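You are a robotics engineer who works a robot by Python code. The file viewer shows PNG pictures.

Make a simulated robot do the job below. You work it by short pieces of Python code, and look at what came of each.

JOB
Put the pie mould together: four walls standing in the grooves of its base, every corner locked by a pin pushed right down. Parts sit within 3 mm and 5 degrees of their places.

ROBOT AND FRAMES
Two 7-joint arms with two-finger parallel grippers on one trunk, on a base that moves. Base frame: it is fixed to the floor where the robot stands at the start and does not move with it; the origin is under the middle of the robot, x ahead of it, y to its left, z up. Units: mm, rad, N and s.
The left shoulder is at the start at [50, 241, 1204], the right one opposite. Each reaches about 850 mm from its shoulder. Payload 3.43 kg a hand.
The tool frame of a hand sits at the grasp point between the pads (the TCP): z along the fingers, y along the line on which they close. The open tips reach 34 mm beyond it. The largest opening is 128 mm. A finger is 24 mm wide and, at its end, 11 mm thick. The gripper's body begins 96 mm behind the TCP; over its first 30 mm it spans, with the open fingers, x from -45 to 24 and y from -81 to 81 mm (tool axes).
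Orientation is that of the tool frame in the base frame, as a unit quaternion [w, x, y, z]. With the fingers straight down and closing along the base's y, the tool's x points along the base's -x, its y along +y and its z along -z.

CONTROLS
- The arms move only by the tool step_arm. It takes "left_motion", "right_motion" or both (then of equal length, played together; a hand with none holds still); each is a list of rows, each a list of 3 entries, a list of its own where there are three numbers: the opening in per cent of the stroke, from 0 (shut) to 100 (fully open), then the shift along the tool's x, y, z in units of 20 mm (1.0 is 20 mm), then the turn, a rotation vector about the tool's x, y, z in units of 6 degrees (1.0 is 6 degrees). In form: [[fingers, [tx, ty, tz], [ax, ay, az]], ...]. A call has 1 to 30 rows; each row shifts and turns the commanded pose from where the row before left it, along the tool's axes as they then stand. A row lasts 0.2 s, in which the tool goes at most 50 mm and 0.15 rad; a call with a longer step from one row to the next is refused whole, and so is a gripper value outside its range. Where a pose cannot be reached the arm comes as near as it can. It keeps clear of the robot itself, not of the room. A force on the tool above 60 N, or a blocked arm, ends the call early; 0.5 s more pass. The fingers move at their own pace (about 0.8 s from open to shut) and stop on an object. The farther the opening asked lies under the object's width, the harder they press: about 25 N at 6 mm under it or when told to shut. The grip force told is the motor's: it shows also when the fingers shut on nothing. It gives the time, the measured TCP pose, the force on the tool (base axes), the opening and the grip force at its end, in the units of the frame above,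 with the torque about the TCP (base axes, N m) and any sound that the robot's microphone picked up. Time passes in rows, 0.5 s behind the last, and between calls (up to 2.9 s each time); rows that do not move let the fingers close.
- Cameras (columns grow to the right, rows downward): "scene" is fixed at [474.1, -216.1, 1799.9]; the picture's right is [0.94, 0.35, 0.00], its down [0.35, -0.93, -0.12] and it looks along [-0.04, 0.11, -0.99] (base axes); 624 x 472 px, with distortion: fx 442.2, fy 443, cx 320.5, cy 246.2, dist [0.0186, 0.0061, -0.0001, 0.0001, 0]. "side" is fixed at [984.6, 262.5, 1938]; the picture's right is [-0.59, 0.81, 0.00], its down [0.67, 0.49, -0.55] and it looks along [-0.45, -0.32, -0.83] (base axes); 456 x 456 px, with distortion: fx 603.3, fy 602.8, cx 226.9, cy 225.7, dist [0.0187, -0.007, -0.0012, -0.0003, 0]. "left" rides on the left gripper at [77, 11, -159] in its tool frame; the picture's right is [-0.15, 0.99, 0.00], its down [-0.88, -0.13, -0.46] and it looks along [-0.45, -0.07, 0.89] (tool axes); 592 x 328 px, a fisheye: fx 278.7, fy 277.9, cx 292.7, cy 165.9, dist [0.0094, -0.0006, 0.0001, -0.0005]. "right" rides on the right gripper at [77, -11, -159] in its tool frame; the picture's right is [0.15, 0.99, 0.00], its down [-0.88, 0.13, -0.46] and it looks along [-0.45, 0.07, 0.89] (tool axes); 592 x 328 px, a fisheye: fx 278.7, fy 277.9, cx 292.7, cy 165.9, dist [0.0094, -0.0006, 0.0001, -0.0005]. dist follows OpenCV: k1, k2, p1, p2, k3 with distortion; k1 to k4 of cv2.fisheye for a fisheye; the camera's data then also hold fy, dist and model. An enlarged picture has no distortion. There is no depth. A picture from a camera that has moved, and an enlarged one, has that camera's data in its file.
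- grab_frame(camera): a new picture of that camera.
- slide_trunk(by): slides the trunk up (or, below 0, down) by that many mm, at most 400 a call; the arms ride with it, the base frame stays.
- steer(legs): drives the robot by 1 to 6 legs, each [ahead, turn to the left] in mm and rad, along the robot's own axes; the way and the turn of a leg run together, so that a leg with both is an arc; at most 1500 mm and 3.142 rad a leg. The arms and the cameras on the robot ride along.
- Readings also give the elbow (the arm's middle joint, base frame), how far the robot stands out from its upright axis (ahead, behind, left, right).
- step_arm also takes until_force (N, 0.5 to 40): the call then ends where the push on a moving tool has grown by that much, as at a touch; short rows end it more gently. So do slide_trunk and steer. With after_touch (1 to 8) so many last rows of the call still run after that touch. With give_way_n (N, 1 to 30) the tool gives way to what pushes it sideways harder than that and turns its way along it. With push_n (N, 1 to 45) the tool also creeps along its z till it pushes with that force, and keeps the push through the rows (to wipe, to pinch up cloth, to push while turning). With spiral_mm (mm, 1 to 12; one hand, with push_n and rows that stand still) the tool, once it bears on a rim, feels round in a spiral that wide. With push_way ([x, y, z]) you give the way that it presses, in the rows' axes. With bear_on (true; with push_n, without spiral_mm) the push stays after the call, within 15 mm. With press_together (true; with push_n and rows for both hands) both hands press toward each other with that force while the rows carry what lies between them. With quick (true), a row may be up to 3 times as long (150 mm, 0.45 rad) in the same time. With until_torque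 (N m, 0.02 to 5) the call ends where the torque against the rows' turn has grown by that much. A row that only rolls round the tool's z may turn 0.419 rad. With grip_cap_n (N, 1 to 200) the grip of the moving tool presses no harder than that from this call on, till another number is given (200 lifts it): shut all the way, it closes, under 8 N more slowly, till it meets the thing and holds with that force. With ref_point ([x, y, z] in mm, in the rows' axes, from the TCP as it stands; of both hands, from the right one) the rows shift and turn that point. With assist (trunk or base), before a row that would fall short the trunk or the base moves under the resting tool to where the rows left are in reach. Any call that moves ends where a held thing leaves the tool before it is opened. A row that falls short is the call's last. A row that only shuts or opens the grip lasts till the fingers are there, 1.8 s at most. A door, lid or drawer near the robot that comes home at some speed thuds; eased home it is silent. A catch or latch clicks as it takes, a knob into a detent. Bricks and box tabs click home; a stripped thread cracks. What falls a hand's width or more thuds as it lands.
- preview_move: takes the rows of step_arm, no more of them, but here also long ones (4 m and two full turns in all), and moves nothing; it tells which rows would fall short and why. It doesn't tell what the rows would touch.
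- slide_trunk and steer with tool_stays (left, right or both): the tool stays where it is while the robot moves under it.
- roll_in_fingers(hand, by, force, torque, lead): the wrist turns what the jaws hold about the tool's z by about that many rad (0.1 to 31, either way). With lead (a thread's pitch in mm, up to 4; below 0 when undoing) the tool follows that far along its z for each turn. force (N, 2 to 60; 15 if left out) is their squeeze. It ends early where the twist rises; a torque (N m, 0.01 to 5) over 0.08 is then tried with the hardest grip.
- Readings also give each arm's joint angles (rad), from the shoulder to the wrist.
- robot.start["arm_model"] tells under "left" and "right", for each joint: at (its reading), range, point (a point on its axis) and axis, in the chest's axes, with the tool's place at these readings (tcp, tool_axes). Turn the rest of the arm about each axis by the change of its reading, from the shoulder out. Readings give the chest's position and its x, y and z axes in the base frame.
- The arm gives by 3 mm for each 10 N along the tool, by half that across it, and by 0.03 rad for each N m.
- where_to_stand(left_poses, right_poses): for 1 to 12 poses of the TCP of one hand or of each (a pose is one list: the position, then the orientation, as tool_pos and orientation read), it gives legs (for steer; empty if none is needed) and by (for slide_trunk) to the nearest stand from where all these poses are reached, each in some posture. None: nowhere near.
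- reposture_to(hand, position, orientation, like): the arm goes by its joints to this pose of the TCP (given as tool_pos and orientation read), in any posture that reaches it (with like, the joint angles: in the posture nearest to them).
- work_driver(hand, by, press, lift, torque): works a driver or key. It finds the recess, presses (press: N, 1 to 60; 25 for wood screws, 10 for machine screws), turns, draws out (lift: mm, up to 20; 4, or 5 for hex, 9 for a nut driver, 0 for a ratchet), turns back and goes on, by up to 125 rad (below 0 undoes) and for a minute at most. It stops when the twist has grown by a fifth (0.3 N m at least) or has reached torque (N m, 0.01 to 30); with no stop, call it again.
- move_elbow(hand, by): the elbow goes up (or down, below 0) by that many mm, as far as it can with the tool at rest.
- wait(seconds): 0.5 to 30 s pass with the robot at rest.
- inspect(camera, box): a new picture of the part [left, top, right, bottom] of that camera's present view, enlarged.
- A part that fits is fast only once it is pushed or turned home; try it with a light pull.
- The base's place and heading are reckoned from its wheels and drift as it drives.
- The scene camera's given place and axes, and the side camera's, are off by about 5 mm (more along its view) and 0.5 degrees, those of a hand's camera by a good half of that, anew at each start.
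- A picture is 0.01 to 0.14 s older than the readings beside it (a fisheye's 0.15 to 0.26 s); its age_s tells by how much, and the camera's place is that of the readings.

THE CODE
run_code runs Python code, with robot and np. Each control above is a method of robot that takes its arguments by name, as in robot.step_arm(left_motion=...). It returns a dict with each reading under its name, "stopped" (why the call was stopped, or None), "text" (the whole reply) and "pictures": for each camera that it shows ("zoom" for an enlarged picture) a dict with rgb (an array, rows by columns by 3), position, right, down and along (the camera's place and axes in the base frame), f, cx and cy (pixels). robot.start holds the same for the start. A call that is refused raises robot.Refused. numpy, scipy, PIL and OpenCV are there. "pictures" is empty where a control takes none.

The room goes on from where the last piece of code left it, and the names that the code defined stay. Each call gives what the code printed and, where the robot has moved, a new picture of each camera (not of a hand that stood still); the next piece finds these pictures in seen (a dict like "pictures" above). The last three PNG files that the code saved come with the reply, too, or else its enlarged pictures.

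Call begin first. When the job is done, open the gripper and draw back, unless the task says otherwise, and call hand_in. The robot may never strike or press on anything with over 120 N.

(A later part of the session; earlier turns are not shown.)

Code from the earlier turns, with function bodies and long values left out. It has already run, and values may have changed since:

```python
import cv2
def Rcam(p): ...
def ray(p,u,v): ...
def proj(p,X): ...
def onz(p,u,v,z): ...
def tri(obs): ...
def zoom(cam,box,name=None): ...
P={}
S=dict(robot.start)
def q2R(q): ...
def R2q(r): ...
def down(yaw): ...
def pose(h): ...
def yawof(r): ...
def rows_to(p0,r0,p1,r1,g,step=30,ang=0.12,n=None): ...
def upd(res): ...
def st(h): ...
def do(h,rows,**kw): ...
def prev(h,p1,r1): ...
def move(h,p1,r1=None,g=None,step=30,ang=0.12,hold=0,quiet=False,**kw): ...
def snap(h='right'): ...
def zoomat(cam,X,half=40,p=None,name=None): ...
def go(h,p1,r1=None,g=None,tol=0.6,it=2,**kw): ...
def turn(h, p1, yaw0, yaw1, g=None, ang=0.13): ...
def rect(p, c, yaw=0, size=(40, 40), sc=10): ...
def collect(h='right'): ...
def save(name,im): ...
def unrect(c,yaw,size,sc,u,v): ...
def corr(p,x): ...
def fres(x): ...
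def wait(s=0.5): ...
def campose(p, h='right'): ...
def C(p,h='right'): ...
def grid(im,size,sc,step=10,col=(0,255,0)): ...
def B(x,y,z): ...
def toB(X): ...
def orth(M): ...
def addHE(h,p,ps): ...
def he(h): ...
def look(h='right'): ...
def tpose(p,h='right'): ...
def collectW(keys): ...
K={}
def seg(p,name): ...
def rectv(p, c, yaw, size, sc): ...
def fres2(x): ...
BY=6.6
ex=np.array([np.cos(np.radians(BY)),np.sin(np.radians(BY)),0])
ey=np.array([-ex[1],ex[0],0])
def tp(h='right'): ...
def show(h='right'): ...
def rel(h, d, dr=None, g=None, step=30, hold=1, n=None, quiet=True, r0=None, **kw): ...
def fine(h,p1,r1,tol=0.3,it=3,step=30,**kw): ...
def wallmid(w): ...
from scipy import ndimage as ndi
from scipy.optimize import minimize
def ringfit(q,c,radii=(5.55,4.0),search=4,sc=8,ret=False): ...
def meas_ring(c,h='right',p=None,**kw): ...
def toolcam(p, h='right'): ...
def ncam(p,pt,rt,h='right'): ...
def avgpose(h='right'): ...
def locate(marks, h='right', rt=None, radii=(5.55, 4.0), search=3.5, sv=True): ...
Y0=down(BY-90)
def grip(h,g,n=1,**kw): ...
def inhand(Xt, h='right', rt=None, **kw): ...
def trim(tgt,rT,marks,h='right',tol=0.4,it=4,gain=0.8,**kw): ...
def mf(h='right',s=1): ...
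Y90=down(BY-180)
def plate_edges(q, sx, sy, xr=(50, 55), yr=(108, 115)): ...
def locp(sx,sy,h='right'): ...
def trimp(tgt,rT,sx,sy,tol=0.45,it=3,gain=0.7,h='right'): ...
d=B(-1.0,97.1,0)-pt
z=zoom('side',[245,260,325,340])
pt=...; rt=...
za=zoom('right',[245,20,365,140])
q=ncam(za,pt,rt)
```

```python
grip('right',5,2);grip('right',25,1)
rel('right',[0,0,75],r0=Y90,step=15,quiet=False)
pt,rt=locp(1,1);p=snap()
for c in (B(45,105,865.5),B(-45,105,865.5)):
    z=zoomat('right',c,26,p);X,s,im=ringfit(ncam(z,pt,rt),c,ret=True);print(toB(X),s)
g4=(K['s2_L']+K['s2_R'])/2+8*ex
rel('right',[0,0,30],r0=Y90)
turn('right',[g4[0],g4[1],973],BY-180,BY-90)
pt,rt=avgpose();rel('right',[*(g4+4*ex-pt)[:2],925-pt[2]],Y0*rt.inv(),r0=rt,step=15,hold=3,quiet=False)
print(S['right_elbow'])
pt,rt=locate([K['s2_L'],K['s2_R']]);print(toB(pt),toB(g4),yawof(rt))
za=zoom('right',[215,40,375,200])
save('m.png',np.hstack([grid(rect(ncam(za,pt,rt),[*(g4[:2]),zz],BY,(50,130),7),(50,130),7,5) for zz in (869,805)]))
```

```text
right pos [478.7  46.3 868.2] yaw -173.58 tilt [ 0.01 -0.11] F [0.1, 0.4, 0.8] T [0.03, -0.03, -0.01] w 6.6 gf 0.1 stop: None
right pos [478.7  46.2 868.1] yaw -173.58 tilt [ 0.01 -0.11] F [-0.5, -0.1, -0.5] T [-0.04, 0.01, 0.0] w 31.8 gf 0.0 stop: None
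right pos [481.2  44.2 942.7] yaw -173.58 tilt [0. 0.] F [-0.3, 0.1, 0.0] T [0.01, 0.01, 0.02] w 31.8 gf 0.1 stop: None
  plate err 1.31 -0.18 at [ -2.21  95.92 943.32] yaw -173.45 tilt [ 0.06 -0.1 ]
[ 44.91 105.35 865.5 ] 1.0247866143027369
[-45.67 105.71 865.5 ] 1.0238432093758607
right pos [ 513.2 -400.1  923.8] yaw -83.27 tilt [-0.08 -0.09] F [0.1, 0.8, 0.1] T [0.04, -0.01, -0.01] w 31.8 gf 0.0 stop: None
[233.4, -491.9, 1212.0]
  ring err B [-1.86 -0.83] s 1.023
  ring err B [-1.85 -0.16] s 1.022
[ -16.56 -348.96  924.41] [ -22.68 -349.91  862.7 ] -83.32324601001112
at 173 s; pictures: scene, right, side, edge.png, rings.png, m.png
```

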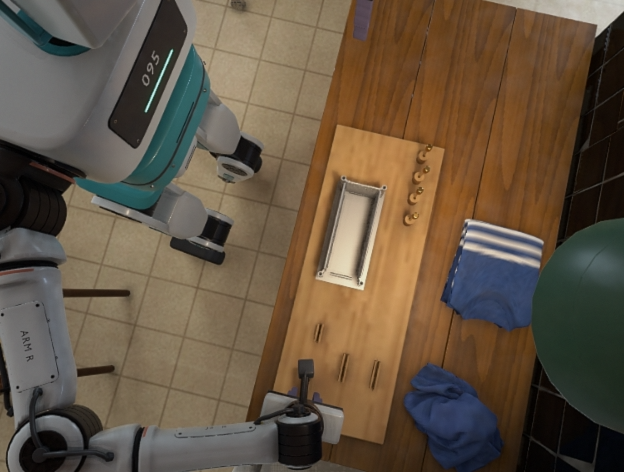

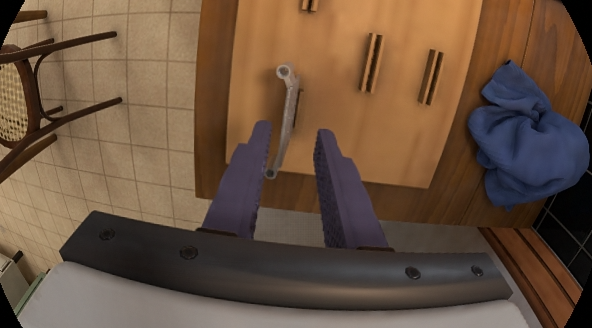

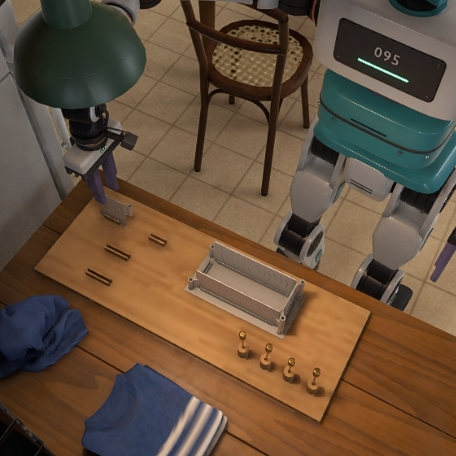

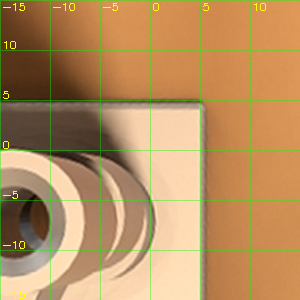

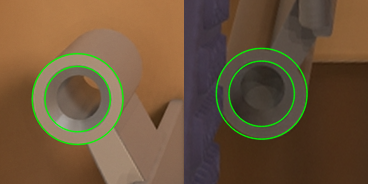

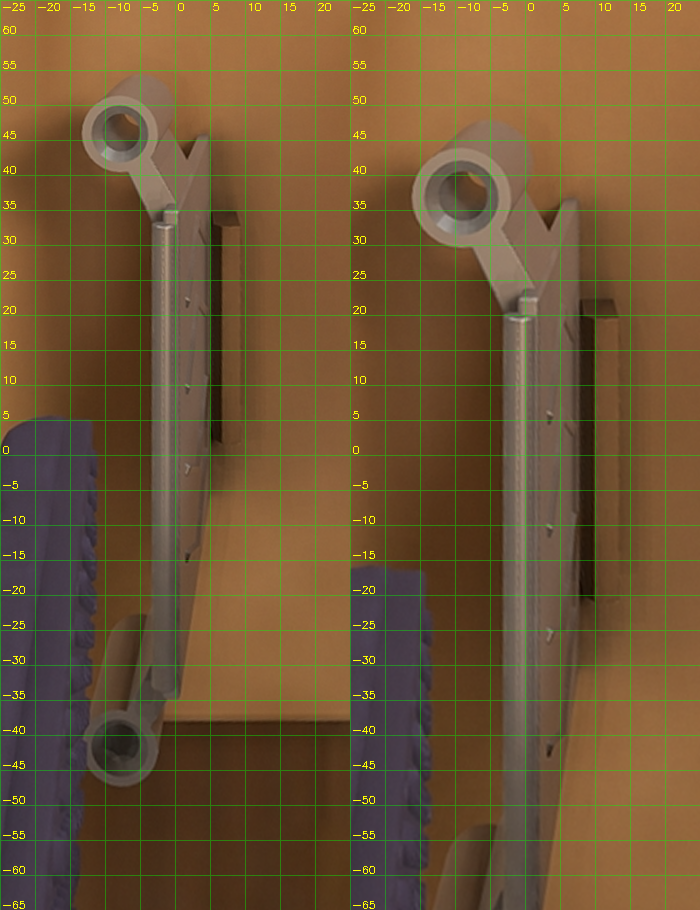

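```python
g4b=g4+6*ex
rel('right',[*(g4b-pt)[:2],0],Y0*rt.inv(),r0=rt)
rel('right',[0,0,866-pt[2]],r0=Y0,step=10,until_force=8,quiet=False)
pt,rt=locate([K['s2_L']]);print(toB(pt),toB(g4b),yawof(rt))
if abs((g4b-pt)@ex)>0.7: rel('right',((g4b-pt)@ex)*ex*0.8,r0=rt)
grip('right',14);grip('right',7);grip('right',0,3)
rel('right',[0,0,15],r0=Y0,step=4,hold=3,quiet=False)
rel('right',[0,0,90],r0=Y0,step=15,hold=3,quiet=False)
kt,s=inhand([45,-8,3]);print(kt,s)
YB=down(BY)
turn('right',B(0,-110,971),BY-90,BY,ang=0.08)
tgt=B(kt[0]-45,-97.6,955)
pt,rt=avgpose();rel('right',tgt-pt,YB*rt.inv(),r0=rt,step=10,hold=3,quiet=False)
pt,rt=trimp(tgt,YB,-1,-1,tol=0.6,it=2)
za=zoom('right',[245,20,365,140]);q=ncam(za,pt,rt)
save('m.png',np.vstack([grid(rect(q,B(-20,-100,zz),BY,(90,40),10),(90,40),10,5) for zz in (pt[2]-3,871,834)]))
```

```text
right pos [ 514.3 -400.8  867.7] yaw -83.43 tilt [ 0.01 -0.16] F [0.2, 0.4, 0.4] T [-0.01, 0.01, 0.02] w 31.8 gf 0.1 stop: None
  ring err B [-1.82 -1.51] s 1.015
[ -15.86 -349.37  866.99] [ -16.68 -349.91  862.7 ] -83.47325444503224
right pos [ 512.5 -399.7  867.3] yaw -83.84 tilt [ 0.01 -0.16] F [-0.4, 1.1, 0.1] T [0.0, 0.0, 0.0] w 17.9 gf 0.0 stop: None
right pos [ 512.5 -399.6  867.2] yaw -83.84 tilt [ 0.01 -0.16] F [0.2, 0.5, -1.7] T [0.0, -0.03, 0.02] w 9.6 gf 0.0 stop: None
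right pos [ 514.9 -400.6  868.7] yaw -83.68 tilt [ 0.17 -0.15] F [1.6, -0.4, 0.1] T [-0.05, -0.04, 0.05] w 1.2 gf 24.4 stop: None
right pos [ 513.2 -401.3  883.9] yaw -83.84 tilt [-0.16 -0.01] F [-0.6, -1.1, -0.1] T [0.02, -0.01, -0.02] w 1.2 gf 25.0 stop: None
right pos [ 512.5 -401.5  973.2] yaw -83.84 tilt [-0.16 -0.01] F [1.0, -0.1, -1.3] T [0.01, 0.0, 0.02] w 1.2 gf 25.0 stop: None
[44.79 -7.96  3.  ] 1.0245794134466795
right pos [ 503.5 -147.3  955.8] yaw 6.54 tilt [0. 0.] F [0.2, -0.4, -0.2] T [0.0, -0.03, 0.01] w 1.2 gf 24.8 stop: None
  plate err 0.42 -1.70 at [  0.94 -96.2  955.81] yaw 6.48 tilt [-0.06 -0.22]
  plate err -0.73 -0.61 at [  1.5 -98.4 955.7] yaw 6.53 tilt [-0.32  0.42]
  plate err 0.50 -0.80 at [ -0.14 -96.67 956.17] yaw 6.57 tilt [-0.08 -0.07]
at 190 s; pictures: scene, right, side, inhand.png, edge.png, m.png
```

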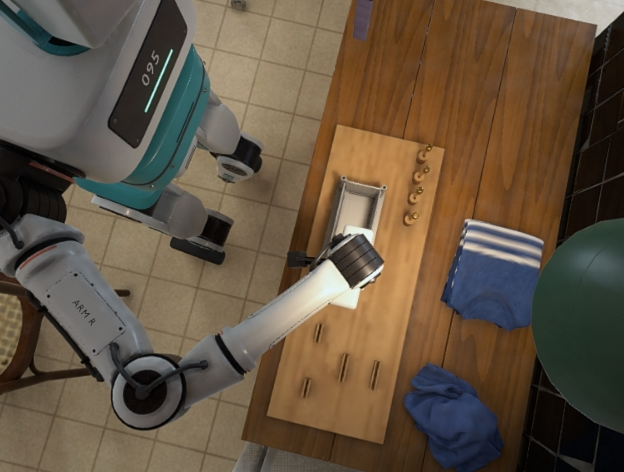

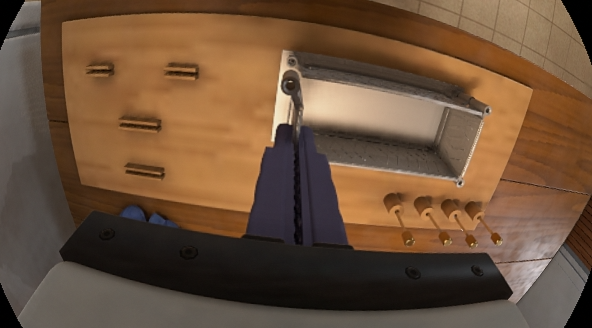

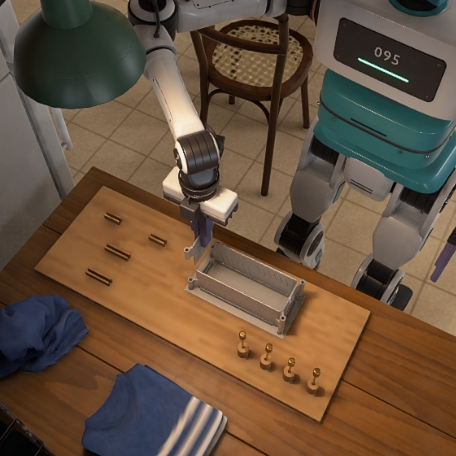

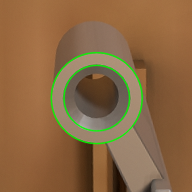

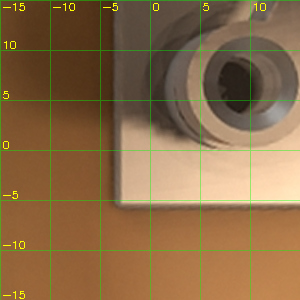

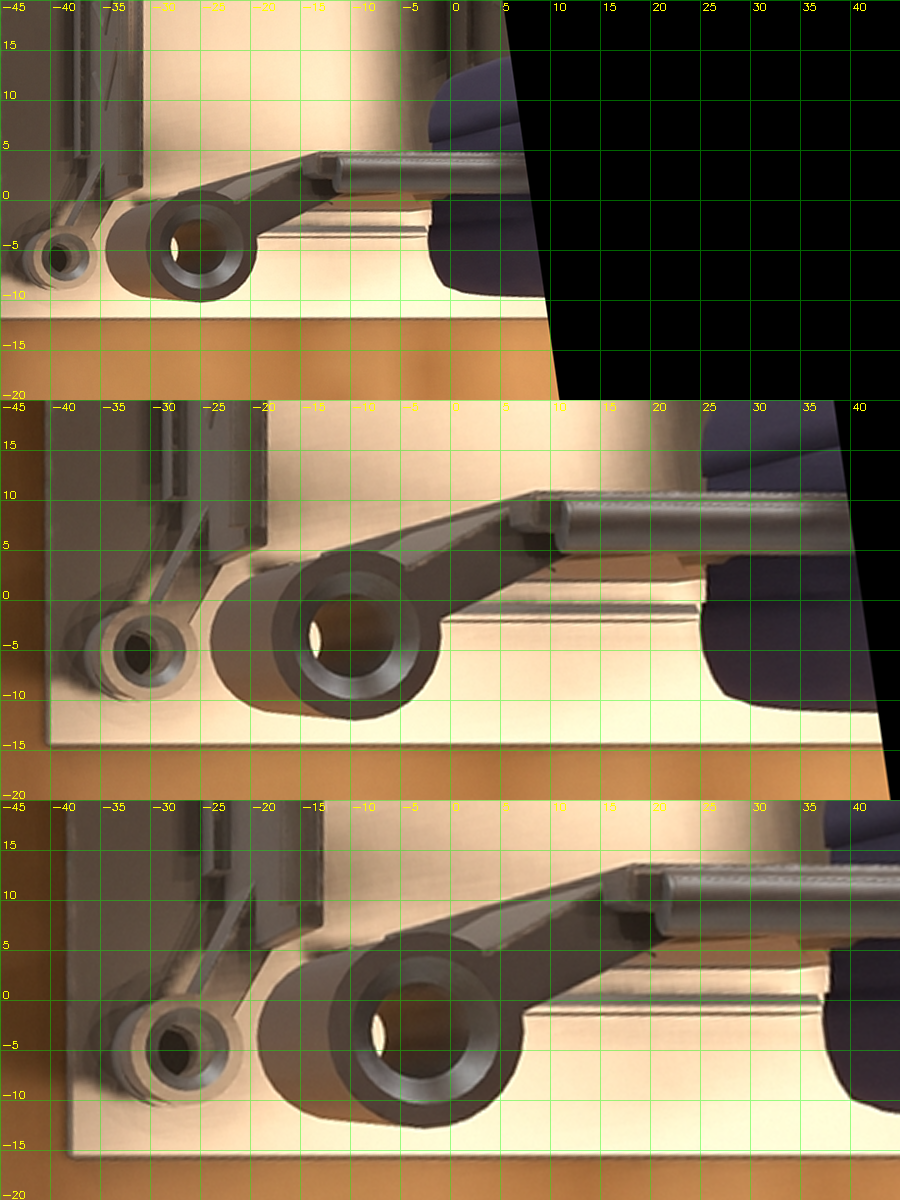

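```python
rel('right',-0.9*ey,r0=rt)
res=rel('right',[0,0,883-pt[2]],r0=rt,step=3,hold=3,until_force=2.5,quiet=False)
if not res['stopped']:
    tgt=B(kt[0]-45,-97.05,883)
    pt,rt=trimp(tgt,YB,-1,-1,tol=0.5,it=3,gain=0.6)
    rel('right',[0,0,-22],r0=rt,step=1.,hold=0,until_force=7,quiet=False)
    mf();pt,rt=locp(-1,-1)
za=zoom('right',[245,20,365,140]);q=ncam(za,pt,rt)
save('m.png',np.vstack([grid(rect(q,B(-20,-100,zz),BY,(90,40),10),(90,40),10,5) for zz in (pt[2]-3,808)]))
```

```text
right pos [ 502.3 -149.9  884.8] yaw 6.54 tilt [ 0.01 -0.23] F [-0.7, -0.2, -1.2] T [-0.01, 0.03, 0.02] w 1.2 gf 25.0 stop: None
  plate err 0.07 -1.13 at [ -0.98 -98.46 883.77] yaw 6.55 tilt [-0.02 -0.09]
  plate err 0.21 1.00 at [ -0.1  -97.53 884.04] yaw 6.48 tilt [-0.03  0.06]
right pos [ 502.3 -148.9  868.8] yaw 6.54 tilt [ 0.12 -0.11] F [0.4, 0.4, -0.2] T [0.03, -0.06, 0.05] w 1.2 gf 24.9 stop: stopped in row 18 (right hand): the force on the tool changed by as much as was asked; the commanded pose now lies on the row's line, as far along as the tool got
mean F [-0.28, 1.2, 0.14] B [-0.14  1.22] T [0.11, 0.04, 0.03]
  plate err 0.01 -0.74 at [ -0.03 -97.28 868.64] yaw 6.55 tilt [-0.05  0.09]
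at 202 s; pictures: scene, right, side, edge.png, m.png
```

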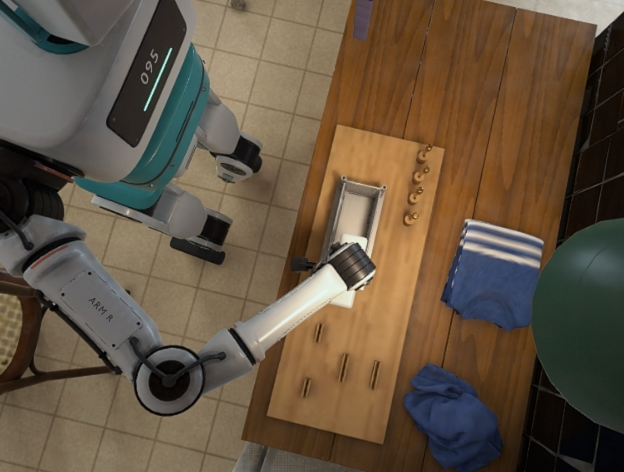

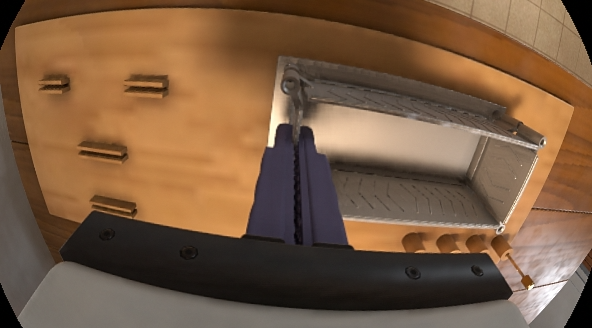

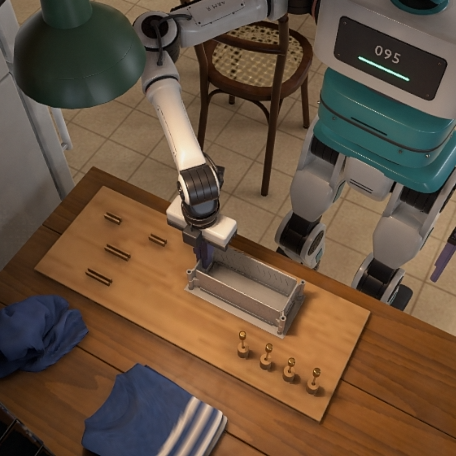

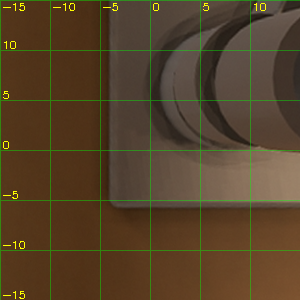

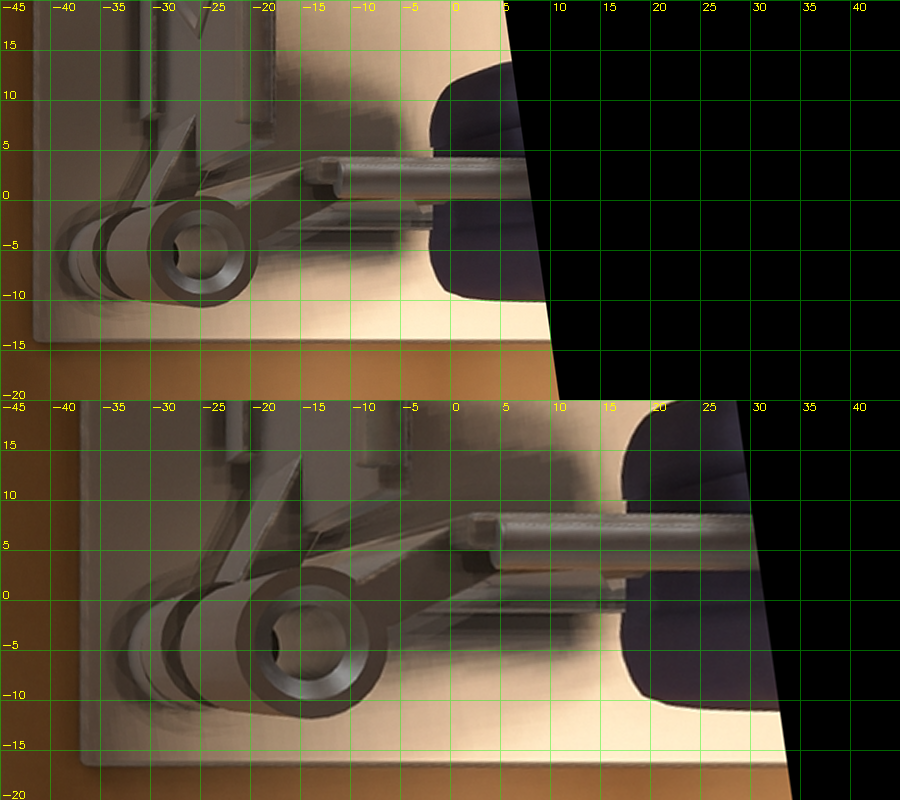

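```python
grip('right',5,2);grip('right',25,1)
rel('right',[0,0,70],r0=YB,step=15,quiet=False)
tc=toolcam(snap())['position']
def camover(X,ztool,r):
    o=r.apply(tc);return np.array([X[0]-o[0],X[1]-o[1],ztool])
CORN={'nR':(-1,-1),'nL':(-1,1),'fL':(1,1),'fR':(1,-1)}
def bore(name,r,zt=935):
    sx,sy=CORN[name];c=B(45*sx,105*sy,865.5)
    pt,rt=avgpose();rel('right',camover(c,zt,r)-pt,r*rt.inv(),r0=rt,step=25,hold=3)
    pt,rt=locp(sx,sy)
    z=zoomat('right',B(45*sx,105*sy,830),26);q=ncam(z,pt,rt)
    X,s=ringfit(q,c);print(name,'cam',toB(q['position']),'top ring',toB(X),'%.3f'%s)
    im=grid(rect(q,c,BY,(24,24),20),(24,24),20,5)
    return (255*(im/255.)**0.7).astype(np.uint8),X
ims=[];TOP={}
for n in ['nR','nL','fL','fR']:
    im,TOP[n]=bore(n,YB);ims.append(im)
save('m.png',np.vstack([np.hstack([ims[1],ims[2]]),np.hstack([ims[0],ims[3]])]))
```

```text
right pos [ 502.5 -149.2  870.3] yaw 6.65 tilt [-0.01  0.23] F [0.1, 0.2, -0.1] T [-0.01, 0.0, -0.03] w 6.8 gf 0.1 stop: None
right pos [ 502.5 -149.1  870.4] yaw 6.65 tilt [-0.01  0.23] F [-0.5, 0.2, -0.5] T [0.0, 0.01, -0.01] w 31.9 gf 0.2 stop: None
right pos [ 502.8 -149.6  939.7] yaw 6.65 tilt [-0.01  0.23] F [-1.1, -0.2, -0.3] T [-0.03, -0.04, 0.04] w 31.9 gf 0.0 stop: None
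  plate err 0.29 0.10 at [ 28.63 -94.39 933.12] yaw 6.69 tilt [-0.09  0.18]
nR cam [ -45.88 -105.14 1088.14] top ring [ -45.38 -105.61  865.5 ] 1.031
  plate err -0.48 0.48 at [ 31.73 115.47 934.89] yaw 6.26 tilt [-0.04 -0.24]
nL cam [ -42.86  106.47 1089.96] top ring [-45.18 106.9  865.5 ] 1.024
  plate err -1.40 -0.69 at [ 84.93 114.69 933.19] yaw 6.24 tilt [-0.11 -0.21]
fL cam [  10.51  105.63 1088.35] top ring [ 45.6  106.98 865.5 ] 1.023
  plate err -0.52 0.51 at [123.22 -94.42 937.62] yaw 6.63 tilt [0.23 0.06]
fR cam [  47.86 -104.6  1092.25] top ring [  45.08 -106.16  865.5 ] 1.026
at 213 s; pictures: scene, right, side, edge.png, m.png
```

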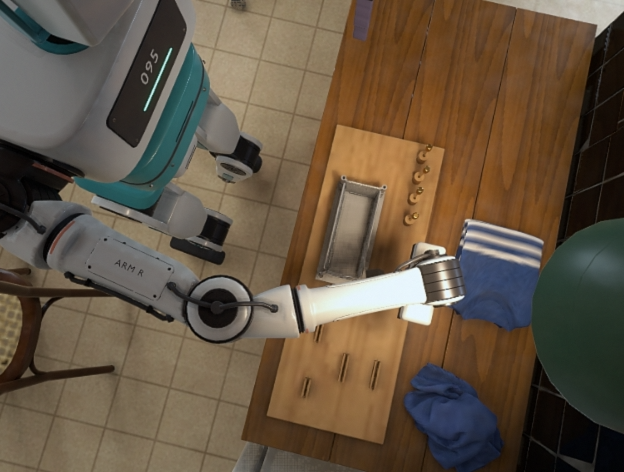

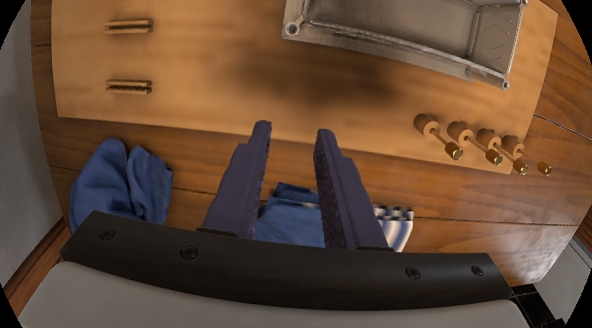

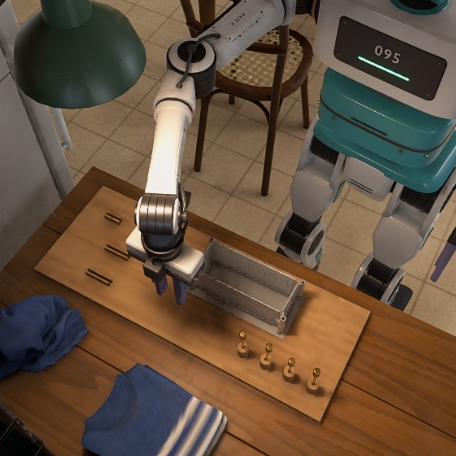

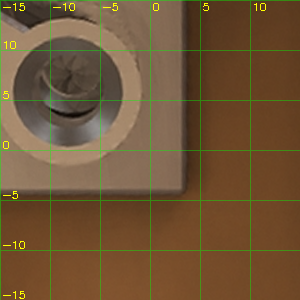

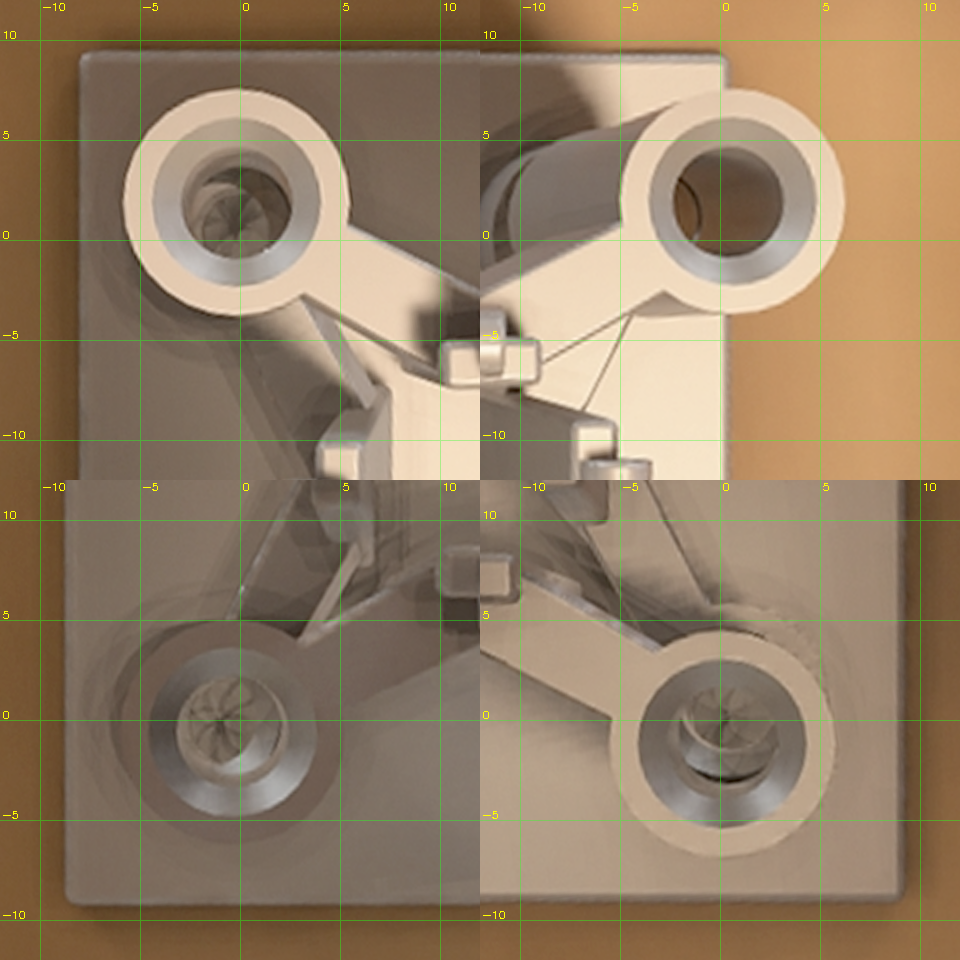

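```python
PIN0=[P['pin%d'%i]+np.array([5,4,9]) for i in (1,2,3,4)]
print([toB(p) for p in PIN0])
poses=[]
for p in PIN0[::3]:
    for z in (905,1010): poses.append([p[0]+25,p[1]+25,z]+R2q(Y90))
poses.append(list(B(-45,-105,905))+R2q(Y90));poses.append(list(B(45,-105,1000))+R2q(Y90));poses.append(list(B(-45,105,905))+R2q(Y90))
poses=[[float(a) for a in p] for p in poses]
r=robot.where_to_stand(right_poses=poses);print(r['text'])
print(S['stands out'],S['robot x, y, heading'],S['chest position'])
s0=robot.start['pictures']['scene']
print('table edge',onz(s0,290,255,780),onz(s0,330,100,780))
print('chest front',tri([(s0,165,110),(robot.start['pictures']['side'],388,72)]))
```

```text
[array([121.44,  58.39, 890.87]), array([119.62, 113.47, 892.07]), array([122.98, 161.66, 892.26]), array([118.  , 210.12, 891.06])]
legs: [[0.0, 0.983], [270.4, 0.0], [0.0, -0.983]]
by: 0.0
[671.0, 280.0, 592.0, 336.0] [-1.3, 0.4, 0.002] [1.0, -0.6, 1203.4]
table edge [ 373.31 -147.67  780.  ] [330.55 236.1  780.  ]
chest front (array([ 131.72,  -13.7 , 1148.82]), [22.79, 22.79])
at 213 s; pictures: scene, side
```

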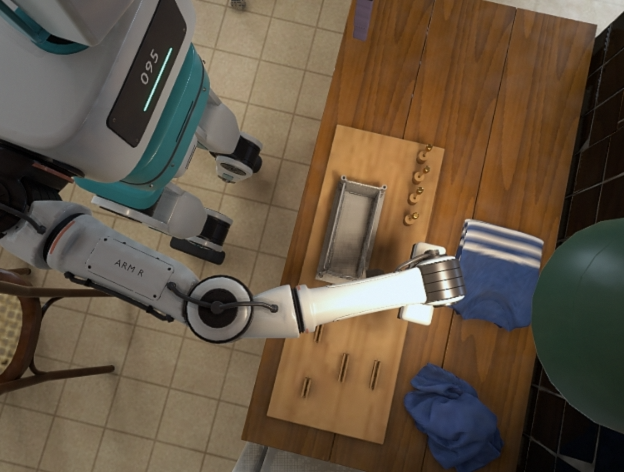

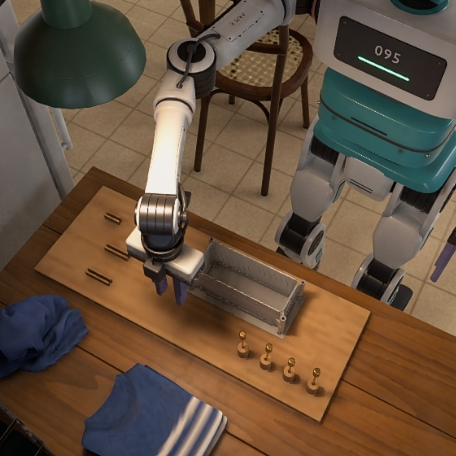

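```python
sd=robot.start['pictures']['side']
print('chair feet',onz(s0,130,292,0),onz(s0,114,370,0),onz(sd,265,193,0),onz(sd,198,170,0),onz(sd,305,127,0))
print('wheels',onz(s0,222,258,60),onz(s0,260,160,60),onz(s0,172,243,60))
print('table legs',onz(robot.start['pictures']['right'],445,90,0),onz(robot.start['pictures']['right'],218,75,0))
pt,rt=avgpose();rel('right',[0,0,1030-pt[2]],r0=rt)
turn('right',[500,-130,1030],BY,BY-90);st('right')
z=zoom('scene',[0,130,300,430]);z=zoom('side',[170,0,456,330])
```

```text
chair feet [-255.23 -459.73    0.  ] [-192.36 -762.02    0.  ] [-266.21 -460.14   -0.  ] [-201.73 -747.81   -0.  ] [-660.79 -519.03    0.  ]
wheels [  54.94 -203.83   60.  ] [ 51.14 218.93  60.  ] [-152.24 -217.31   60.  ]
table legs [335.95 548.11   0.  ] [ 453.94 -518.61    0.  ]
right pos [ 499.1 -129.8 1028.3] yaw -83.51 tilt [ 0.41 -0.06] F [-0.3, -0.1, 0.7] T [0.0, -0.03, -0.01] w 31.9 gf 0.0 stop: None
at 217 s; pictures: scene, right, side, 524_zoom.png, 525_zoom.png
```

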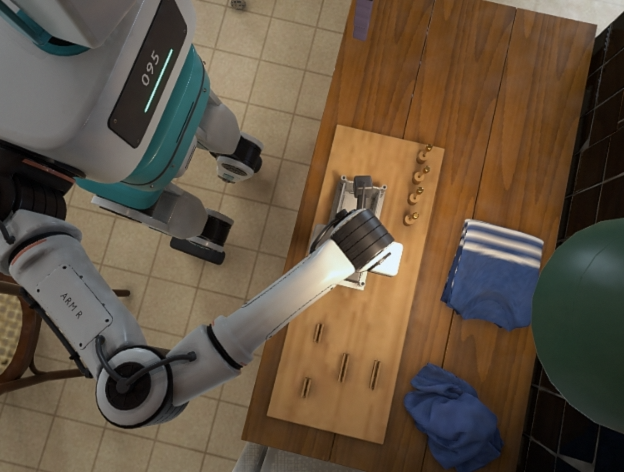

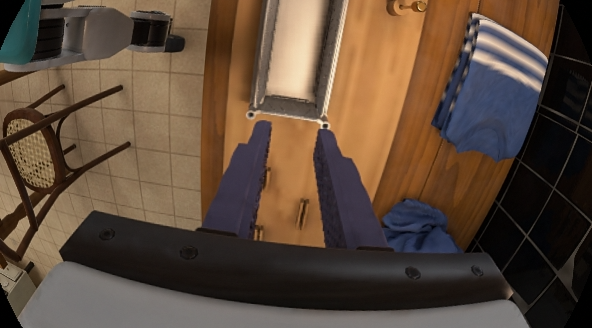

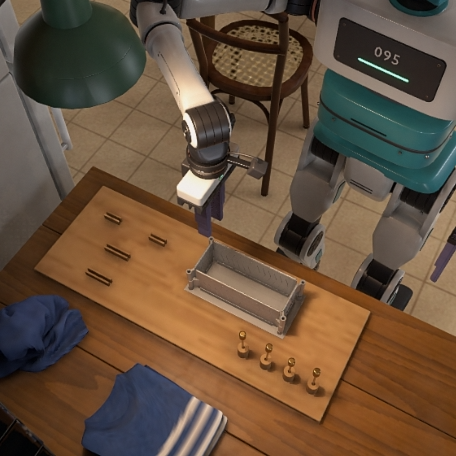

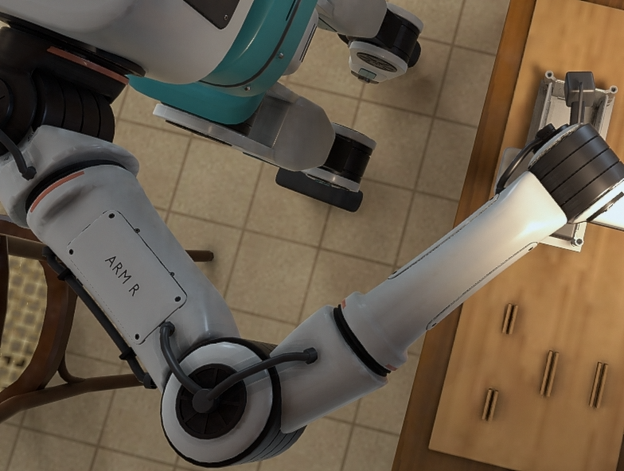

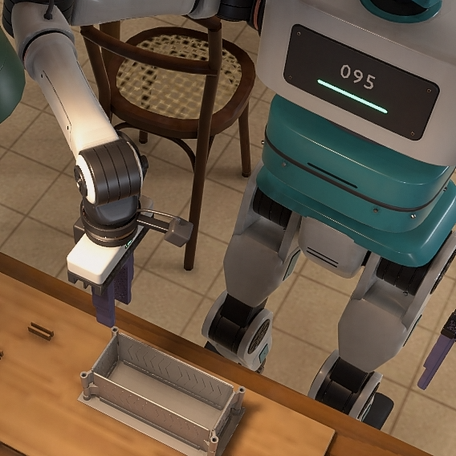

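```python
res=upd(robot.steer(legs=[[75,0.25]]));print(res['stopped'],S['robot x, y, heading'],S['chest position']);st('right');st('left')
wait(1)
pt,rt=avgpose();rel('right',B(0,20,1000)-pt,Y0*rt.inv(),r0=rt,hold=3,quiet=False)
pt,rt=avgpose();p=snap()
for n,(sx,sy) in CORN.items():
    z=zoomat('right',TOP[n],26,p);X,s=ringfit(ncam(z,pt,rt),TOP[n],search=6);print(n,toB(X)-toB(TOP[n]),s)
print(S['right_joint angles'])
```

```text
None [72.8, 6.7, 0.249] [75.0, 8.6, 1199.3]
right pos [ 591.1    7.4 1029. ] yaw -69.06 tilt [0.32 0.06] F [-0.3, -0.4, 1.0] T [0.03, 0.01, 0.01] w 31.9 gf 0.0 stop: None
left pos [ 359.5  419.6 1065.2] yaw 14.25 tilt [0. 0.] F [0.3, 0.0, 0.3] T [0.02, -0.01, 0.03] w 127.8 gf 0.0 stop: None
right pos [ 489.6  -30.1 1000.1] yaw -83.35 tilt [-0.15 -0.17] F [0.3, -0.1, 0.0] T [0.01, 0.0, 0.02] w 31.9 gf 0.1 stop: None
nR [ 0.37 -4.23  0.  ] 0.9933253845138234
nL [-0.12  0.    0.  ] 1.0325274587515818
fL [-0.35 -0.22  0.  ] 1.0225281357551919
fR [-0.13 -0.94  0.  ] 1.015413642127531
[1.824, 0.691, -1.744, 2.023, -1.398, 1.482, -0.133]
at 221 s; pictures: scene, right, left, side, 534_zoom.png, 535_zoom.png, 536_zoom.png
```

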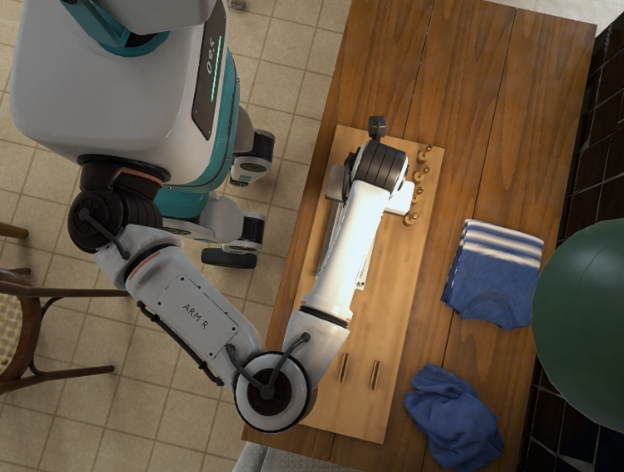

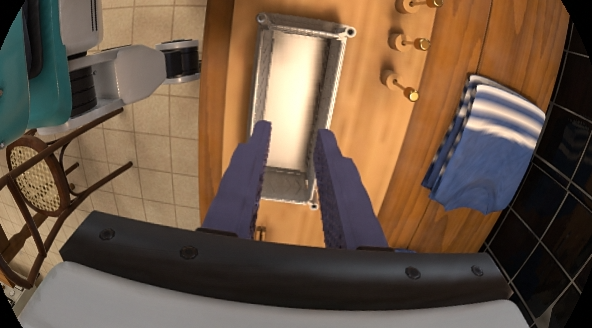

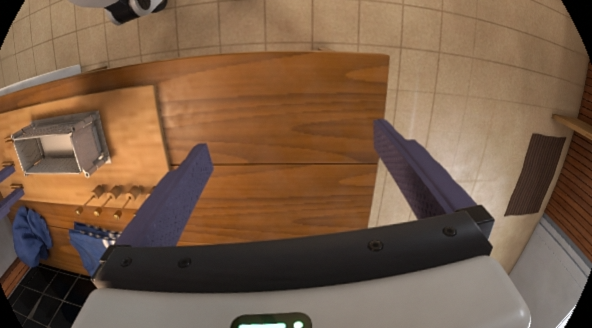

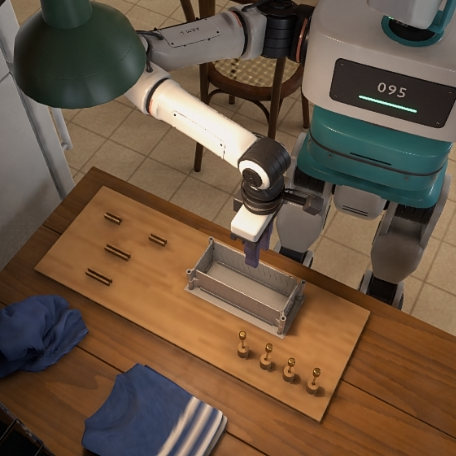

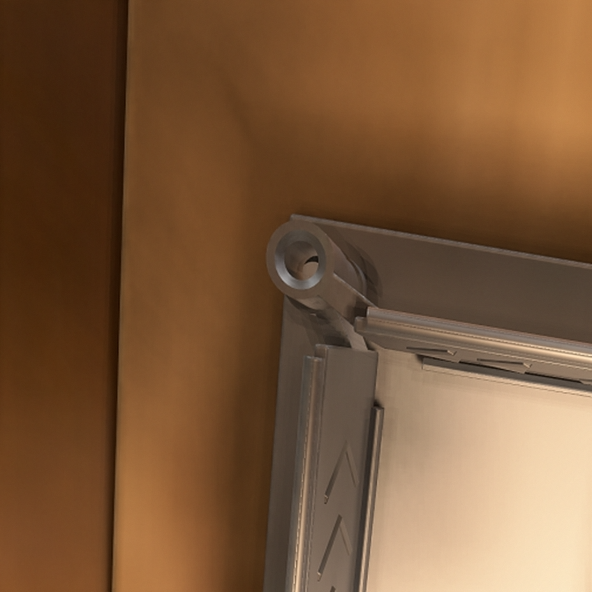

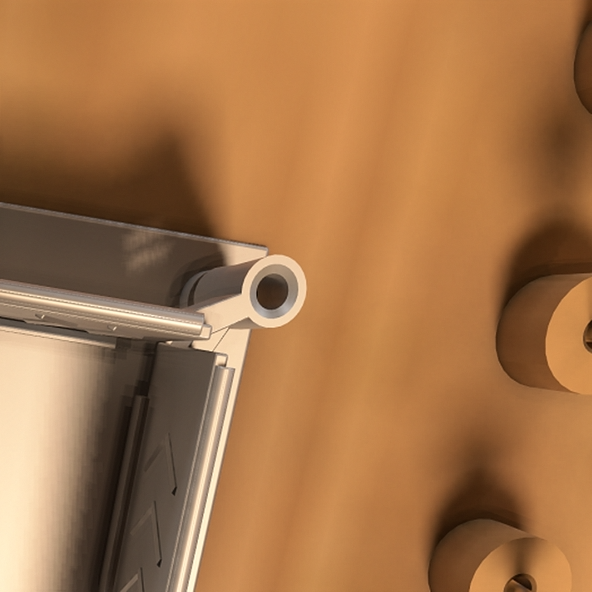

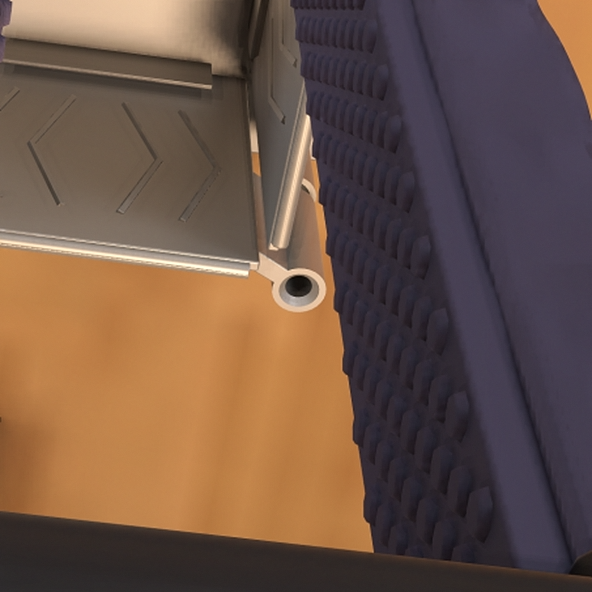

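```python
VP=[]
def collectP():
    wait(0.5);pt,rt=avgpose();p=snap();v=[]
    for c in PIN0: v.append(ncam(zoomat('right',c-[0,0,30],34,p),pt,rt))
    VP.append(v);st('right')
pt,rt=avgpose();rel('right',B(115,135,990)-pt,Y0*rt.inv(),r0=rt,g=100);collectP()
turn('right',B(100,135,985),BY-90,BY);collectP()
turn('right',B(110,135,985),BY,BY-180);collectP()
print(S['right_joint angles'])
rows=[]
for v in VP:
    rows.append(np.hstack([grid(rect(v[i],[*PIN0[i][:2],891],BY,(60,60),5.5),(60,60),5.5,10) for i in range(4)]))
save('m.png',np.vstack(rows))
```

```text
right pos [591.7  95.2 990.6] yaw -83.68 tilt [0. 0.] F [-0.8, 0.6, 0.3] T [-0.01, -0.01, 0.01] w 127.7 gf 0.0 stop: None
right pos [574.6  96.2 986.5] yaw 6.31 tilt [0.22 0.13] F [0.8, 0.2, 0.2] T [-0.02, 0.02, 0.0] w 127.7 gf 0.0 stop: None
right pos [584.8  97.4 984.5] yaw -173.35 tilt [-0.11 -0.01] F [0.1, 0.0, -0.2] T [-0.01, -0.02, -0.01] w 127.7 gf 0.0 stop: None
[1.773, 0.22, -1.822, 1.318, -1.325, 1.424, 1.189]
at 234 s; pictures: scene, right, side, m.png
```

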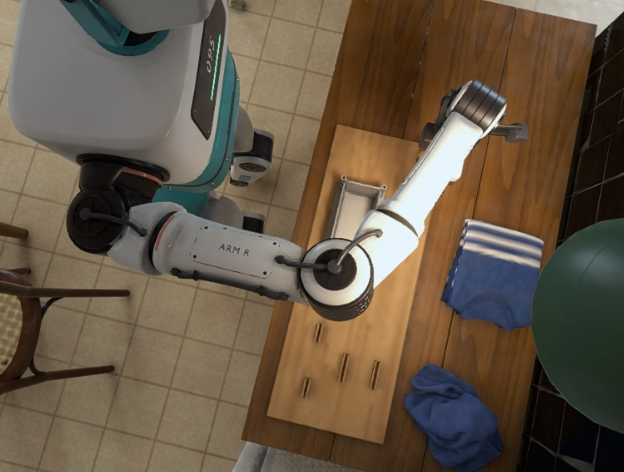

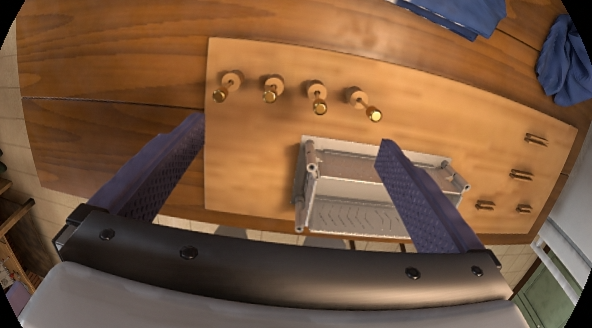

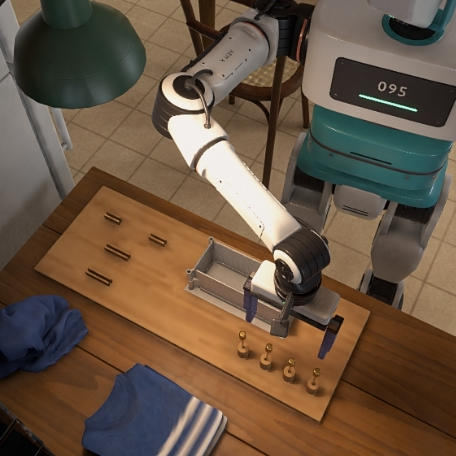

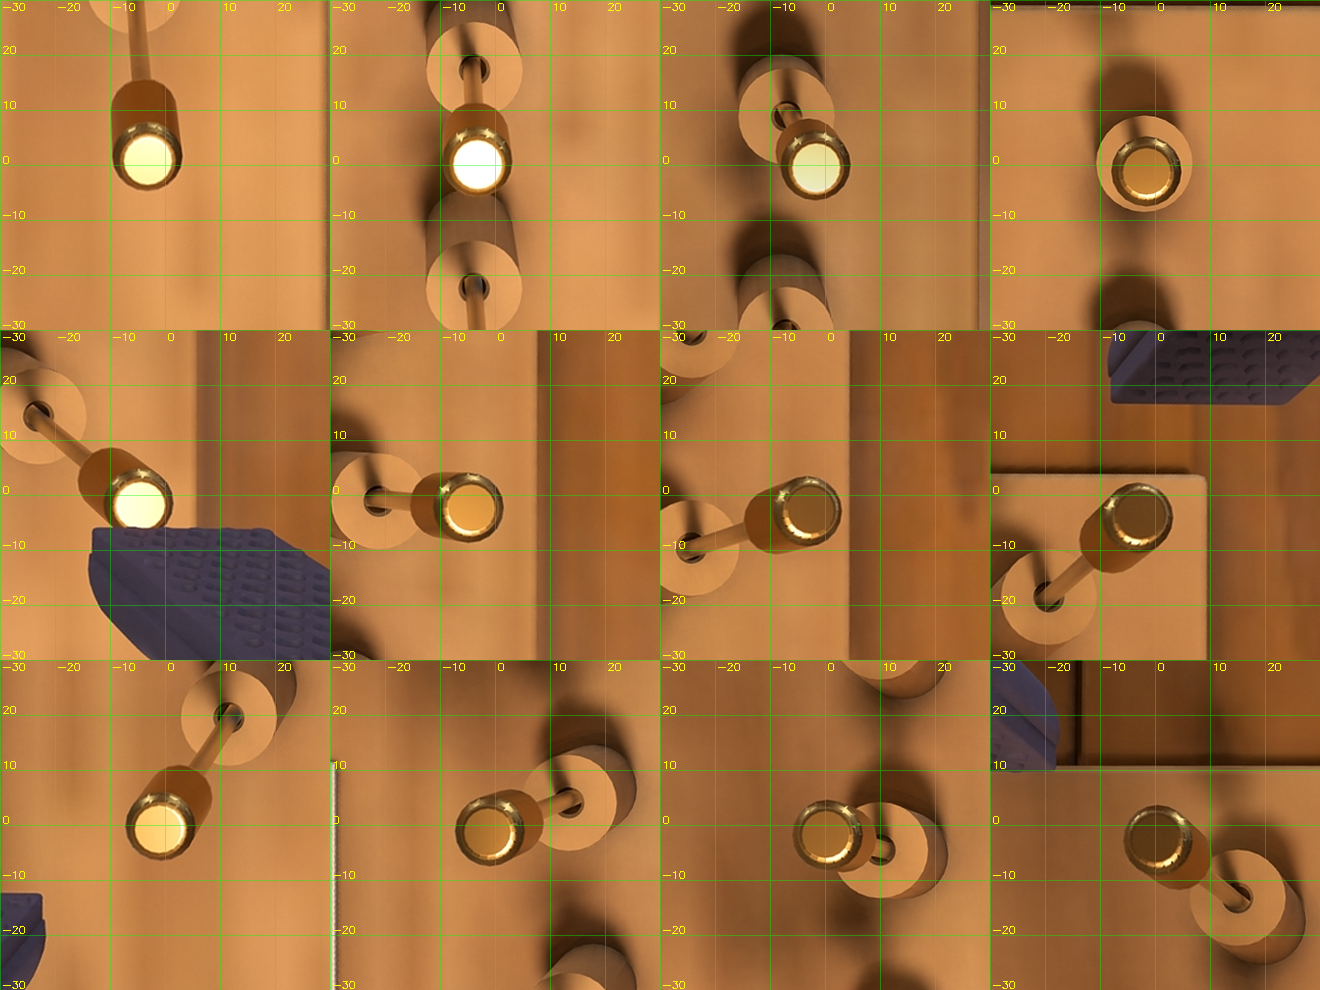

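```python
hd={0:[(147,159),(478,164),(816,167),(1146,173)],1:[(139,505),(470,509),(810,511),(1139,517)],2:[(160,829),(489,833),(826,834),(1157,838)]}
ho={0:[None,(474,69),(787,116),(1144,163)],1:[(38,416),(380,501),(691,548),(1049,597)],2:[(229,717),(569,802),(880,850),(1238,897)]}
HEAD=[];HOLD=[]
for i in range(4):
    out=[]
    for d in (hd,ho):
        obs=[]
        for k in range(3):
            if d[k][i] is None: continue
            u,v=d[k][i];X=unrect([*PIN0[i][:2],891],BY,(60,60),5.5,u-330*i,v-330*k);obs.append((VP[k][i],*proj(VP[k][i],X)[0]))
        X,e=tri(obs);out.append(X);print(i,toB(X),e)
    HEAD.append(out[0]);HOLD.append(out[1]);print('   head-holder',toB(out[0])-toB(out[1]))
```

```text
0 [118.81  55.17 884.3 ] [0.48, 0.56, 0.11]
0 [119.04  58.42 821.52] [0.56, 0.56]
   head-holder [-0.23 -3.26 62.79]
1 [116.99 111.02 884.88] [0.4, 0.55, 0.16]
1 [118.95 109.33 821.64] [0.78, 0.99, 0.36]
   head-holder [-1.96  1.7  63.25]
2 [121.94 160.02 885.77] [0.42, 0.67, 0.3]
2 [119.01 159.85 821.75] [0.54, 0.79, 0.27]
   head-holder [ 2.93  0.17 64.02]
3 [116.9  208.56 885.45] [0.33, 0.7, 0.54]
3 [119.09 210.62 821.72] [0.65, 1.03, 0.49]
   head-holder [-2.19 -2.06 63.73]
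at 234 s; pictures: none, as the robot has not moved
```

```python
def ringfit(q,c,radii=(5.7,4.1),search=4,sc=8,ret=False):
    size=(2*int(search+max(radii)+3),)*2
    im=rect(q,c,BY,size,sc);g=im.astype(np.float32)
    gx=ndi.gaussian_filter(g,(1.2,1.2,0),order=(0,1,0));gy=ndi.gaussian_filter(g,(1.2,1.2,0),order=(1,0,0))
    th=np.linspace(0,2*np.pi,72,endpoint=False);cs,sn=np.cos(th),np.sin(th)
    H=im.shape[0]
    def score(u,v,s=1.):
        t=0
        for r in radii:
            xx=u+r*s*sc*cs;yy=v+r*s*sc*sn
            a=np.stack([ndi.map_coordinates(gx[...,k],[yy,xx],order=1)*cs+ndi.map_coordinates(gy[...,k],[yy,xx],order=1)*sn for k in range(3)])
            t+=np.sqrt(np.linalg.norm(a,axis=0)+1e-6).mean()
        return t
    best=max(((score(H/2+du,H/2+dv),du,dv) for du in np.arange(-search*sc,search*sc+1,3) for dv in np.arange(-search*sc,search*sc+1,3)))
    x0=np.array([H/2+best[1],H/2+best[2],40.])
    o=minimize(lambda x:-score(x[0],x[1],x[2]/40),x0,method='Nelder-Mead',options={'initial_simplex':x0+np.vstack([np.zeros(3),np.eye(3)*1.5]),'xatol':0.05,'fatol':1e-4})
    u,v,s=o.x;s/=40
    X=unrect(c,BY,size,sc,u,v)
    if ret:
        im=im.copy()
        for r in radii: cv2.circle(im,(int(u*16),int(v*16)),int(r*s*sc*16),(0,255,0),1,cv2.LINE_AA,4)
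        return X,s,im
    return X,s
PSI={'right':-180}
def goto(p1,psi,g=None):
    turn('right',p1,BY+PSI['right'],BY+psi,g=g,ang=0.1);PSI['right']=psi
def pin_approach(i,psi):
    r=down(BY+psi);lean=HEAD[i]-HOLD[i];lean[2]=0
    ty=r.apply([0,1,0]);tx=r.apply([1,0,0])
    c=HOLD[i]+tx*(lean@tx)*0.8-ty*np.sign(lean@ty)*0.3
    goto([c[0],c[1],985],psi,g=24)
    pt,rt=avgpose();rel('right',[*(c-pt)[:2],930-pt[2]],r*rt.inv(),r0=rt,step=15,hold=3,quiet=False)
    pt,rt=locate([HOLD[i]],radii=(11,));print(toB(pt),toB(c))
    rel('right',[*(c-pt)[:2],0],r*rt.inv(),r0=rt)
    res=rel('right',[0,0,903-pt[2]],r0=r,step=4,hold=2,until_force=4,quiet=False)
    pt,rt=locate([HOLD[i]],radii=(11,));print(toB(pt),toB(c))
    d=c-pt;d[2]=0
    if np.linalg.norm(d)>0.7:
        rel('right',d*0.7,r0=rt,hold=2);pt,rt=locate([HOLD[i]],radii=(11,));print(toB(pt),toB(c))
    return r
r=pin_approach(0,-184)
z=zoom('right',[245,60,345,160]);save('z.png',z['rgb'])
z=zoom('side',[205,290,285,370]);save('s.png',z['rgb'])
```

```text
right pos [603.8  20.2 927.7] yaw -177.36 tilt [-0.12  0.34] F [-0.2, 0.3, -0.4] T [-0.03, -0.01, -0.02] w 30.8 gf 0.1 stop: None
  ring err B [0.05 1.39] s 1.010
[119.64  55.51 928.25] [119.06  58.72 821.52]
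right pos [604.6  24.7 904.7] yaw -177.71 tilt [ 0.12 -0.23] F [-0.1, -0.6, 0.2] T [-0.05, -0.02, -0.05] w 30.8 gf 0.1 stop: None
  ring err B [0.96 1.61] s 1.008
[120.33  60.3  904.07] [119.06  58.72 821.52]
  ring err B [-0.28  0.61] s 1.014
[119.53  58.74 904.43] [119.06  58.72 821.52]
at 240 s; pictures: scene, right, side, rings.png, z.png, s.png
```

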